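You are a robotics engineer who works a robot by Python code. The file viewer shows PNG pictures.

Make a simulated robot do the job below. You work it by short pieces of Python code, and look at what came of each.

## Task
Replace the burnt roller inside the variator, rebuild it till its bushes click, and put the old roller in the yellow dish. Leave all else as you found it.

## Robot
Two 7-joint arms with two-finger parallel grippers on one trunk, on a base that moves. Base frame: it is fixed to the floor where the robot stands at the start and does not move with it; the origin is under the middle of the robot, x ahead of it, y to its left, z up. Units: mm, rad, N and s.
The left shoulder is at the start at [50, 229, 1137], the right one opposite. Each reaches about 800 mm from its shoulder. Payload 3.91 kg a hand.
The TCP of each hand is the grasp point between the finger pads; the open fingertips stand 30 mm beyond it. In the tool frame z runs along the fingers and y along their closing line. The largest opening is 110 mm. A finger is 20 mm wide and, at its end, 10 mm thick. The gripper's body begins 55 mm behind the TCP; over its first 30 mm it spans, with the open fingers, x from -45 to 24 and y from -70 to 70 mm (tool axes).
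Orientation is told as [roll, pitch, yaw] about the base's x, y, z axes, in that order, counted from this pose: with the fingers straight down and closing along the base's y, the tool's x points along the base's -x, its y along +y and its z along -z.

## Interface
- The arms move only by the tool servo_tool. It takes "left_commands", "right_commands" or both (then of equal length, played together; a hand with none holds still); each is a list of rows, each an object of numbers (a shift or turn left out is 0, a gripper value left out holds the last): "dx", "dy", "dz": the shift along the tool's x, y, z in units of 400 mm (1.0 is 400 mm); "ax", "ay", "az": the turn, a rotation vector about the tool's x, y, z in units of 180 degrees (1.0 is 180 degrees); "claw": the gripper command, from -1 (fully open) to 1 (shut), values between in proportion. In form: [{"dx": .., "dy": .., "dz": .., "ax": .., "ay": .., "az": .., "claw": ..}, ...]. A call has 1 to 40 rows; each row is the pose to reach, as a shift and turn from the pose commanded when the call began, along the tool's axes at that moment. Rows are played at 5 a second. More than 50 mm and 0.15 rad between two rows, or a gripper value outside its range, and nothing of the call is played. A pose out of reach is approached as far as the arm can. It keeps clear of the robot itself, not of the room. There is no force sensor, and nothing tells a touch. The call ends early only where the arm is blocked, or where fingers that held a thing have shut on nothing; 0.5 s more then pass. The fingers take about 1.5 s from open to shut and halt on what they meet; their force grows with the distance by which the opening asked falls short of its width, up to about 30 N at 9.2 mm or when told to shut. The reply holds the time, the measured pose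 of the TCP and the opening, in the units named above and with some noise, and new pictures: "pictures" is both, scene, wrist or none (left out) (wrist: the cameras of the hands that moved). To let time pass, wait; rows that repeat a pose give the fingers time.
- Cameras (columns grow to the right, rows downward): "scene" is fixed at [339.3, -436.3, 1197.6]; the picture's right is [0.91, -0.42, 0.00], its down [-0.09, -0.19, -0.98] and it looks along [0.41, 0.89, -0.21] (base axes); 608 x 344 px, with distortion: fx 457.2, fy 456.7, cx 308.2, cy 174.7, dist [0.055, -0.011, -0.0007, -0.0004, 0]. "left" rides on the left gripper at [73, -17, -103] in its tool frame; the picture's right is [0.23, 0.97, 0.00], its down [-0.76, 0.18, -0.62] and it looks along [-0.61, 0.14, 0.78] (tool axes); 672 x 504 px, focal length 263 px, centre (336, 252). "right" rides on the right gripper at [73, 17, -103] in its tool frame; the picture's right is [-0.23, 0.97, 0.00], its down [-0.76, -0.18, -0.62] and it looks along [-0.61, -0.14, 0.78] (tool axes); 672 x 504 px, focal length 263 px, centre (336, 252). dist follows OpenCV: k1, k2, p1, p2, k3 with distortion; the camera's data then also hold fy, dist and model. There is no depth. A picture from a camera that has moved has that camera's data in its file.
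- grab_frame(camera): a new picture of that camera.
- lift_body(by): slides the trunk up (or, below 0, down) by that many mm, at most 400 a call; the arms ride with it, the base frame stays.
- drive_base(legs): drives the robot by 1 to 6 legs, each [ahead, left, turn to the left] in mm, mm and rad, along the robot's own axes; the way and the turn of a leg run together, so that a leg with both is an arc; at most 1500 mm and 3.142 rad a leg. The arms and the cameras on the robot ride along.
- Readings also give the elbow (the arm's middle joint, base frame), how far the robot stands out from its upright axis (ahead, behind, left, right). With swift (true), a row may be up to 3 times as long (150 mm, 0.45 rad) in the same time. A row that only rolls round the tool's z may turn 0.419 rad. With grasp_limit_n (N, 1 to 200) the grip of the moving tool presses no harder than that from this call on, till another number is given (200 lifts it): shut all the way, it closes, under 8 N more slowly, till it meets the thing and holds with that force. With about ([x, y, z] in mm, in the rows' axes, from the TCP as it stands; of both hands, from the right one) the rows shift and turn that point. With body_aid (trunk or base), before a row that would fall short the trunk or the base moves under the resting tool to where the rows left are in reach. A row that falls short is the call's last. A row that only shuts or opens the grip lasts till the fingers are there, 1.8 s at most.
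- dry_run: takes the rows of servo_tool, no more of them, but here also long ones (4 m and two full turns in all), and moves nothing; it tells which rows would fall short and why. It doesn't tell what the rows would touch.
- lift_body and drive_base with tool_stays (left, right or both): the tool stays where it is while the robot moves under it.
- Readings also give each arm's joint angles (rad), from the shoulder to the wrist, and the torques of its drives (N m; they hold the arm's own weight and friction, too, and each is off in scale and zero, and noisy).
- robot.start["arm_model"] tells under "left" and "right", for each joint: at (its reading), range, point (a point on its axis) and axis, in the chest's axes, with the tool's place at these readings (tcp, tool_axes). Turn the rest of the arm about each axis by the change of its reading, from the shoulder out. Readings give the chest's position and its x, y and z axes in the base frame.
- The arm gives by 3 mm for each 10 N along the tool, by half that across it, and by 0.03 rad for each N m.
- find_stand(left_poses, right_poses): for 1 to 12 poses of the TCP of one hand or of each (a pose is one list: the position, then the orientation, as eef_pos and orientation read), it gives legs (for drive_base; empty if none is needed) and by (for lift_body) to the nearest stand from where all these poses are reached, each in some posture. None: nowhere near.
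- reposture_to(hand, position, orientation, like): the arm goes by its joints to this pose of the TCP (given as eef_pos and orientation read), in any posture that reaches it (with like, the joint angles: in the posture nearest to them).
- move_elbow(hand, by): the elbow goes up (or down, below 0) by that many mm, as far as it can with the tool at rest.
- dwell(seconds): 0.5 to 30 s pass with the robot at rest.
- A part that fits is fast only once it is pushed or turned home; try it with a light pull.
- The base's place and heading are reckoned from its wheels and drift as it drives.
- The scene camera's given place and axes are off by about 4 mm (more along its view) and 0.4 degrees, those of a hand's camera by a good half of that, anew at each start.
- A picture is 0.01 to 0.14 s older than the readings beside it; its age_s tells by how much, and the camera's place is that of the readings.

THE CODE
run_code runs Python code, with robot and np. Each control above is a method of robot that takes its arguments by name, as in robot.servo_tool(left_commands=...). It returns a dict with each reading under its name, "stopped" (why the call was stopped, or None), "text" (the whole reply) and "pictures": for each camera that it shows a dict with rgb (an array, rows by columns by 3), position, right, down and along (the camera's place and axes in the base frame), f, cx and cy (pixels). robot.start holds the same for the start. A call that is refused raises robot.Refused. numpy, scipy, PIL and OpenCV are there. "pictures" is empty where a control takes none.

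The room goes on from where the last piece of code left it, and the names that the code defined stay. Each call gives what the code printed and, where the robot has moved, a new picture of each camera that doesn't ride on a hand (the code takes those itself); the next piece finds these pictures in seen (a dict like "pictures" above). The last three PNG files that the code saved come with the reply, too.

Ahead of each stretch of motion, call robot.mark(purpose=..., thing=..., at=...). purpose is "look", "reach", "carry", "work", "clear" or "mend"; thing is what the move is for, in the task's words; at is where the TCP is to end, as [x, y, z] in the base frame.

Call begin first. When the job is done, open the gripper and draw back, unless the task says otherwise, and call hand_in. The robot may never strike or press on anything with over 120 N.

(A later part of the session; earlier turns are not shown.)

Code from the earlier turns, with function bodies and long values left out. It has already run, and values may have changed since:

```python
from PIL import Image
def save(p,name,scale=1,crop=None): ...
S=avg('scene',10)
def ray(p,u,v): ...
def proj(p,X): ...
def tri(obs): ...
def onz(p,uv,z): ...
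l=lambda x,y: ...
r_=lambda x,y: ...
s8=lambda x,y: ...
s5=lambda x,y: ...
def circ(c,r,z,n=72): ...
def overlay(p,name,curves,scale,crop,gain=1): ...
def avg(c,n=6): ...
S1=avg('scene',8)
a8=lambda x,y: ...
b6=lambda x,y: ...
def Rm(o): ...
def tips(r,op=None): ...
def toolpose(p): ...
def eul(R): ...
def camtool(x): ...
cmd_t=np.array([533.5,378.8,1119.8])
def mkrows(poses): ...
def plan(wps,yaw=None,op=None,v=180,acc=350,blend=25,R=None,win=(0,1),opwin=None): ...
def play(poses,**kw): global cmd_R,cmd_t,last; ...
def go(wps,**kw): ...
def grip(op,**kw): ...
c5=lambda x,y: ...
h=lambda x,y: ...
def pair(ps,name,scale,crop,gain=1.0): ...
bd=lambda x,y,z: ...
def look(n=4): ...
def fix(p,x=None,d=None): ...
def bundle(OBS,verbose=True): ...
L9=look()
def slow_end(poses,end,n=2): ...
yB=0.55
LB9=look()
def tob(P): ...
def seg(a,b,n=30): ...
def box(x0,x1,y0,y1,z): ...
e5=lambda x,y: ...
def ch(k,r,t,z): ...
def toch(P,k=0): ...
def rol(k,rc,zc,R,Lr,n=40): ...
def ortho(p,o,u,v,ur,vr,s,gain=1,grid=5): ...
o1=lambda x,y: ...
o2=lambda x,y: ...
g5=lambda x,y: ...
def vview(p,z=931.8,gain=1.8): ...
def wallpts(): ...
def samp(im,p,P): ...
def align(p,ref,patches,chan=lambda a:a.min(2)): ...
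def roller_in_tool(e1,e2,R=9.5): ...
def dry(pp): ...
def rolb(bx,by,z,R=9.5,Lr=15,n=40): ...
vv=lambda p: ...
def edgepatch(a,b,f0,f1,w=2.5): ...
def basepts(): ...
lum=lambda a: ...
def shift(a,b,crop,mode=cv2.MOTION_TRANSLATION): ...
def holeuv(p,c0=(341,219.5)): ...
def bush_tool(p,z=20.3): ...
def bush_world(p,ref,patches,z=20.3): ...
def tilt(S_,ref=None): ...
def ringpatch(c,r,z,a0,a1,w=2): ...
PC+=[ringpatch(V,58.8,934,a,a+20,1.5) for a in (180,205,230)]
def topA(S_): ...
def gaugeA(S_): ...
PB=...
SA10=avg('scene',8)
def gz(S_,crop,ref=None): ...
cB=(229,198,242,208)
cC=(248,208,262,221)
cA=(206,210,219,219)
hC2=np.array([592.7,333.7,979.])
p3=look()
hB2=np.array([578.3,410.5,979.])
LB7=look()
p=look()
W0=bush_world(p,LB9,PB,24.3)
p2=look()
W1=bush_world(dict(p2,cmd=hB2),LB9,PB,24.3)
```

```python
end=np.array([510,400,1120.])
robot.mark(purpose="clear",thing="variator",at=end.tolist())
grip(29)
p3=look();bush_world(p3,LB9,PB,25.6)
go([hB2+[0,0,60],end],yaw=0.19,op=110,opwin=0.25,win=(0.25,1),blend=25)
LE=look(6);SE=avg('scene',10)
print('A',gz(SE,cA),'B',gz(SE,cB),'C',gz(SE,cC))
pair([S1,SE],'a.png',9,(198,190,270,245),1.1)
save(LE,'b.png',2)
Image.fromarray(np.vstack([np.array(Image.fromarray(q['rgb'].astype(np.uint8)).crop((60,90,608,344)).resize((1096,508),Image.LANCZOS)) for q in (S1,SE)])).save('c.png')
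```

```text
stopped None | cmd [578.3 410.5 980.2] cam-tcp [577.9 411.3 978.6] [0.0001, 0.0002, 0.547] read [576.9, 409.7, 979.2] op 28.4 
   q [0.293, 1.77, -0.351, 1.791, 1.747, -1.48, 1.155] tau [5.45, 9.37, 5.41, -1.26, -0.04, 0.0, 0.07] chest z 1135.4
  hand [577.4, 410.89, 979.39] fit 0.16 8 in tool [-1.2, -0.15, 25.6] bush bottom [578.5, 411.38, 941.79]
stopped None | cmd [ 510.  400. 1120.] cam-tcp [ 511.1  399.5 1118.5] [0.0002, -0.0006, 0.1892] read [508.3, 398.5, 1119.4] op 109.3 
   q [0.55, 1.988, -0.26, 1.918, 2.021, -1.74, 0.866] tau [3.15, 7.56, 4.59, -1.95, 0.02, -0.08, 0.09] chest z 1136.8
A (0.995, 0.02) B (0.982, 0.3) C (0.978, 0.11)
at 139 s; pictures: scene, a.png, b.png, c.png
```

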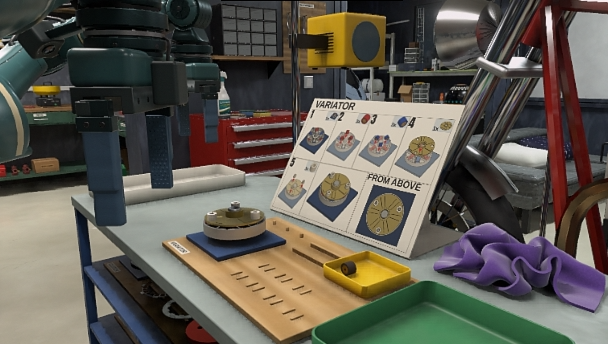

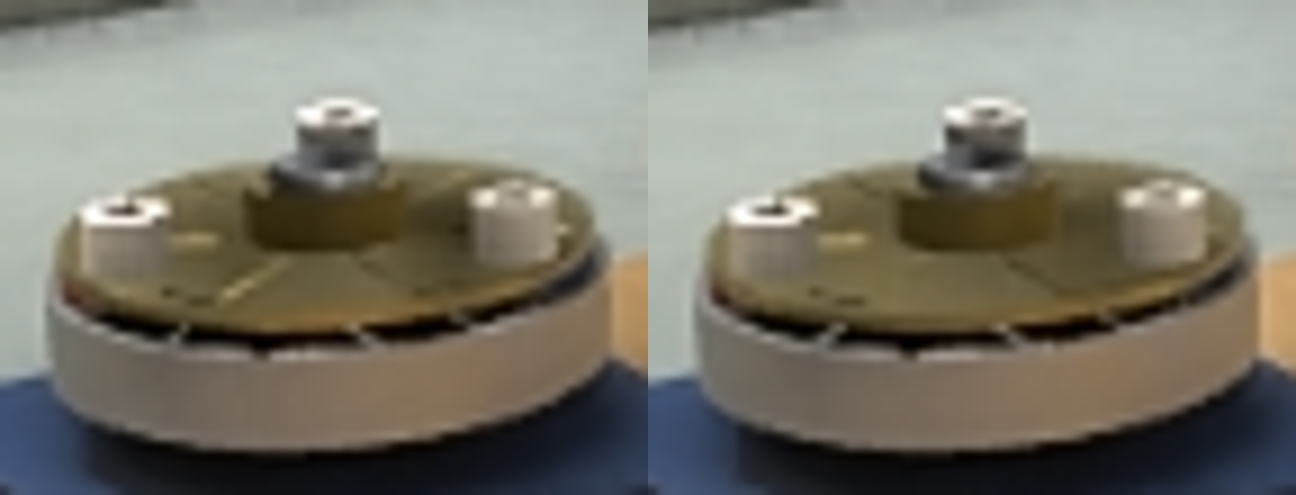

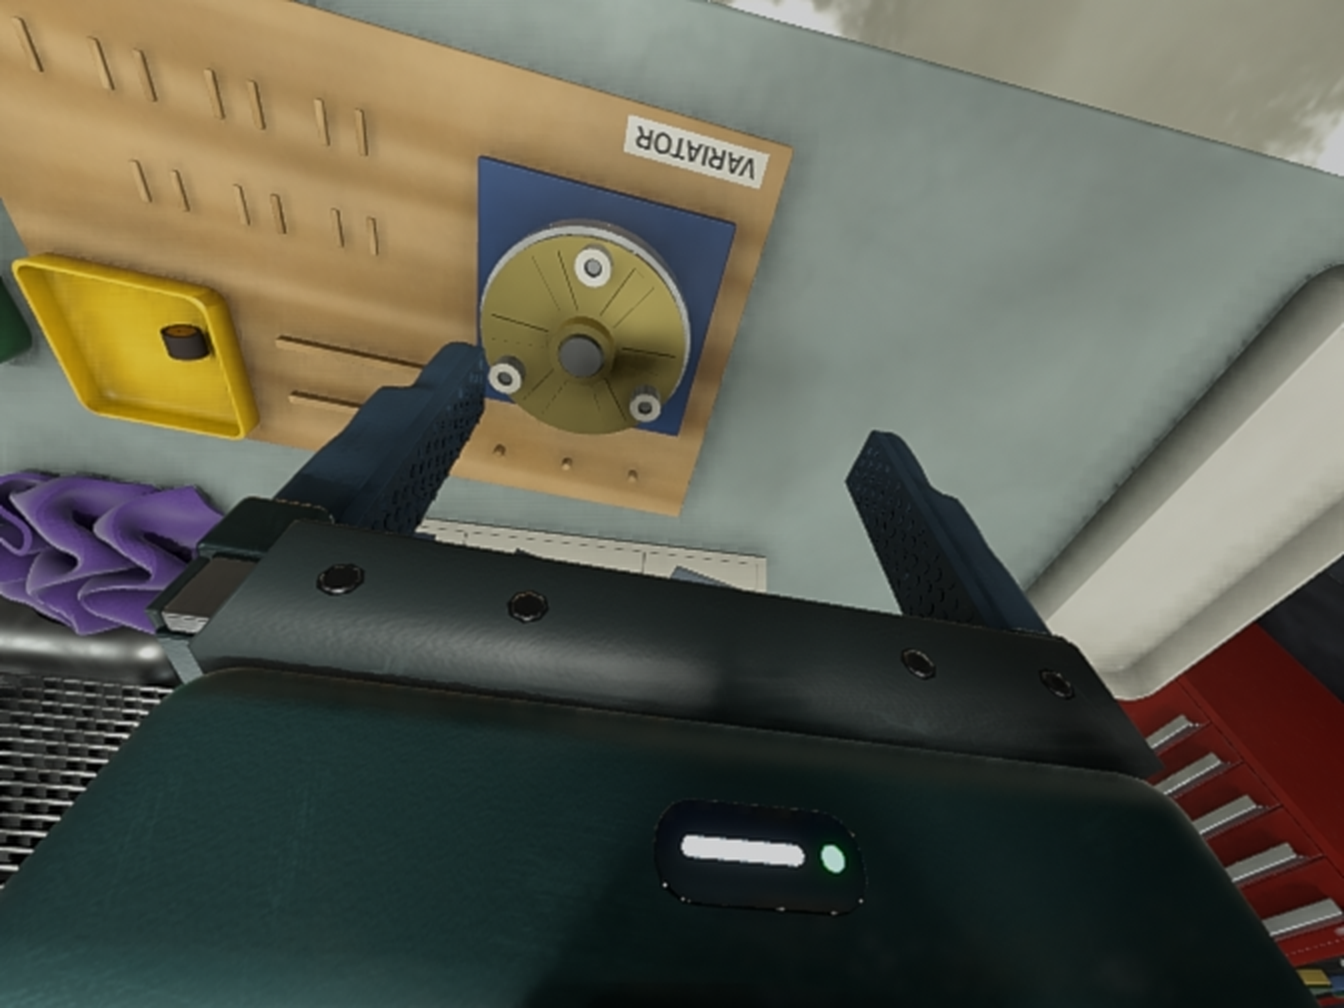

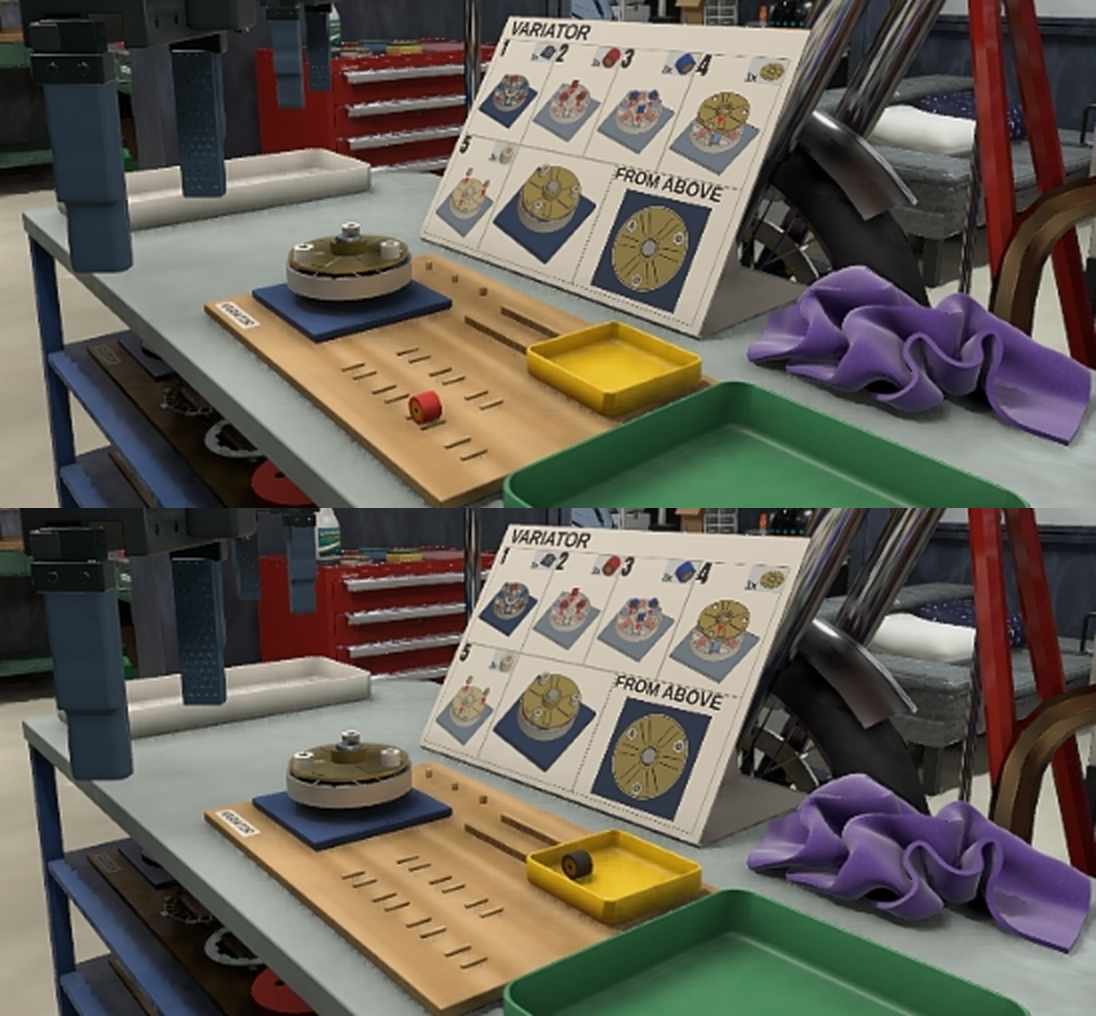

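```python
pair([LB7,p,p2,p3],'a.png',7,(315,188,365,238),1.8)
for q in (p,p2,p3): print(shift(LB7,q,(331,194,351,230)))
pair([S1,S,SA10,SE],'b.png',16,(225,194,245,220),1.0)
```

```text
(0.985, [-0.51, -0.13])
(0.97, [-0.46, -0.09])
(0.995, [-1.64, -0.14])
at 139 s; pictures: a.png, b.png
```

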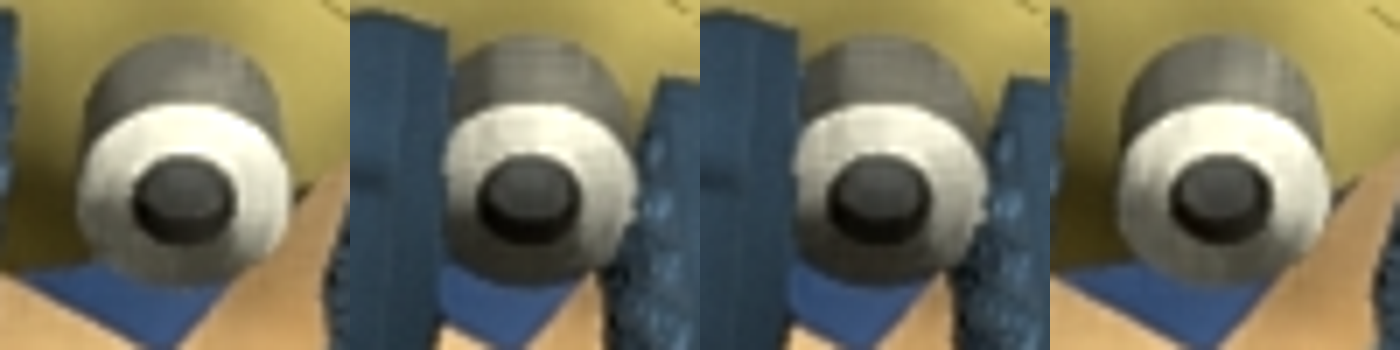

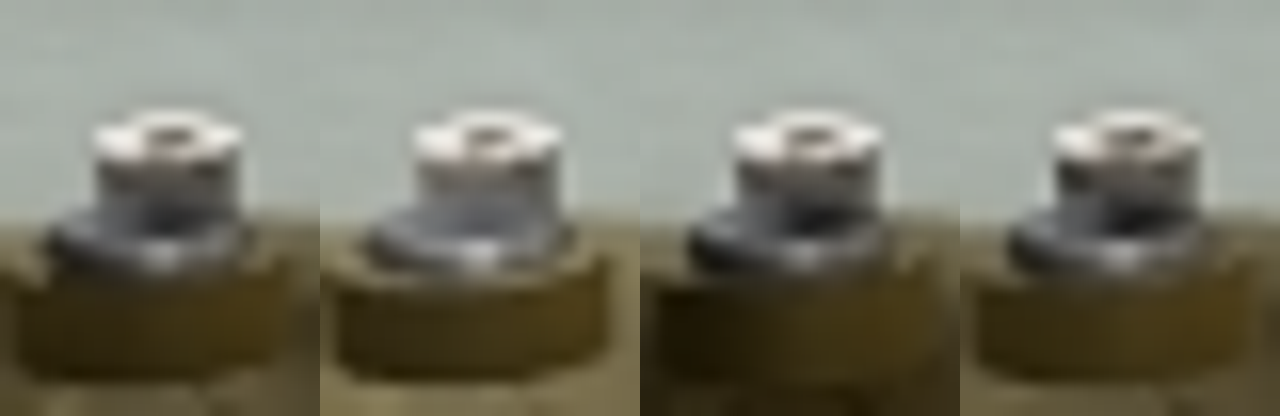

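Request:
hand_in()

```text
Handed in.
```

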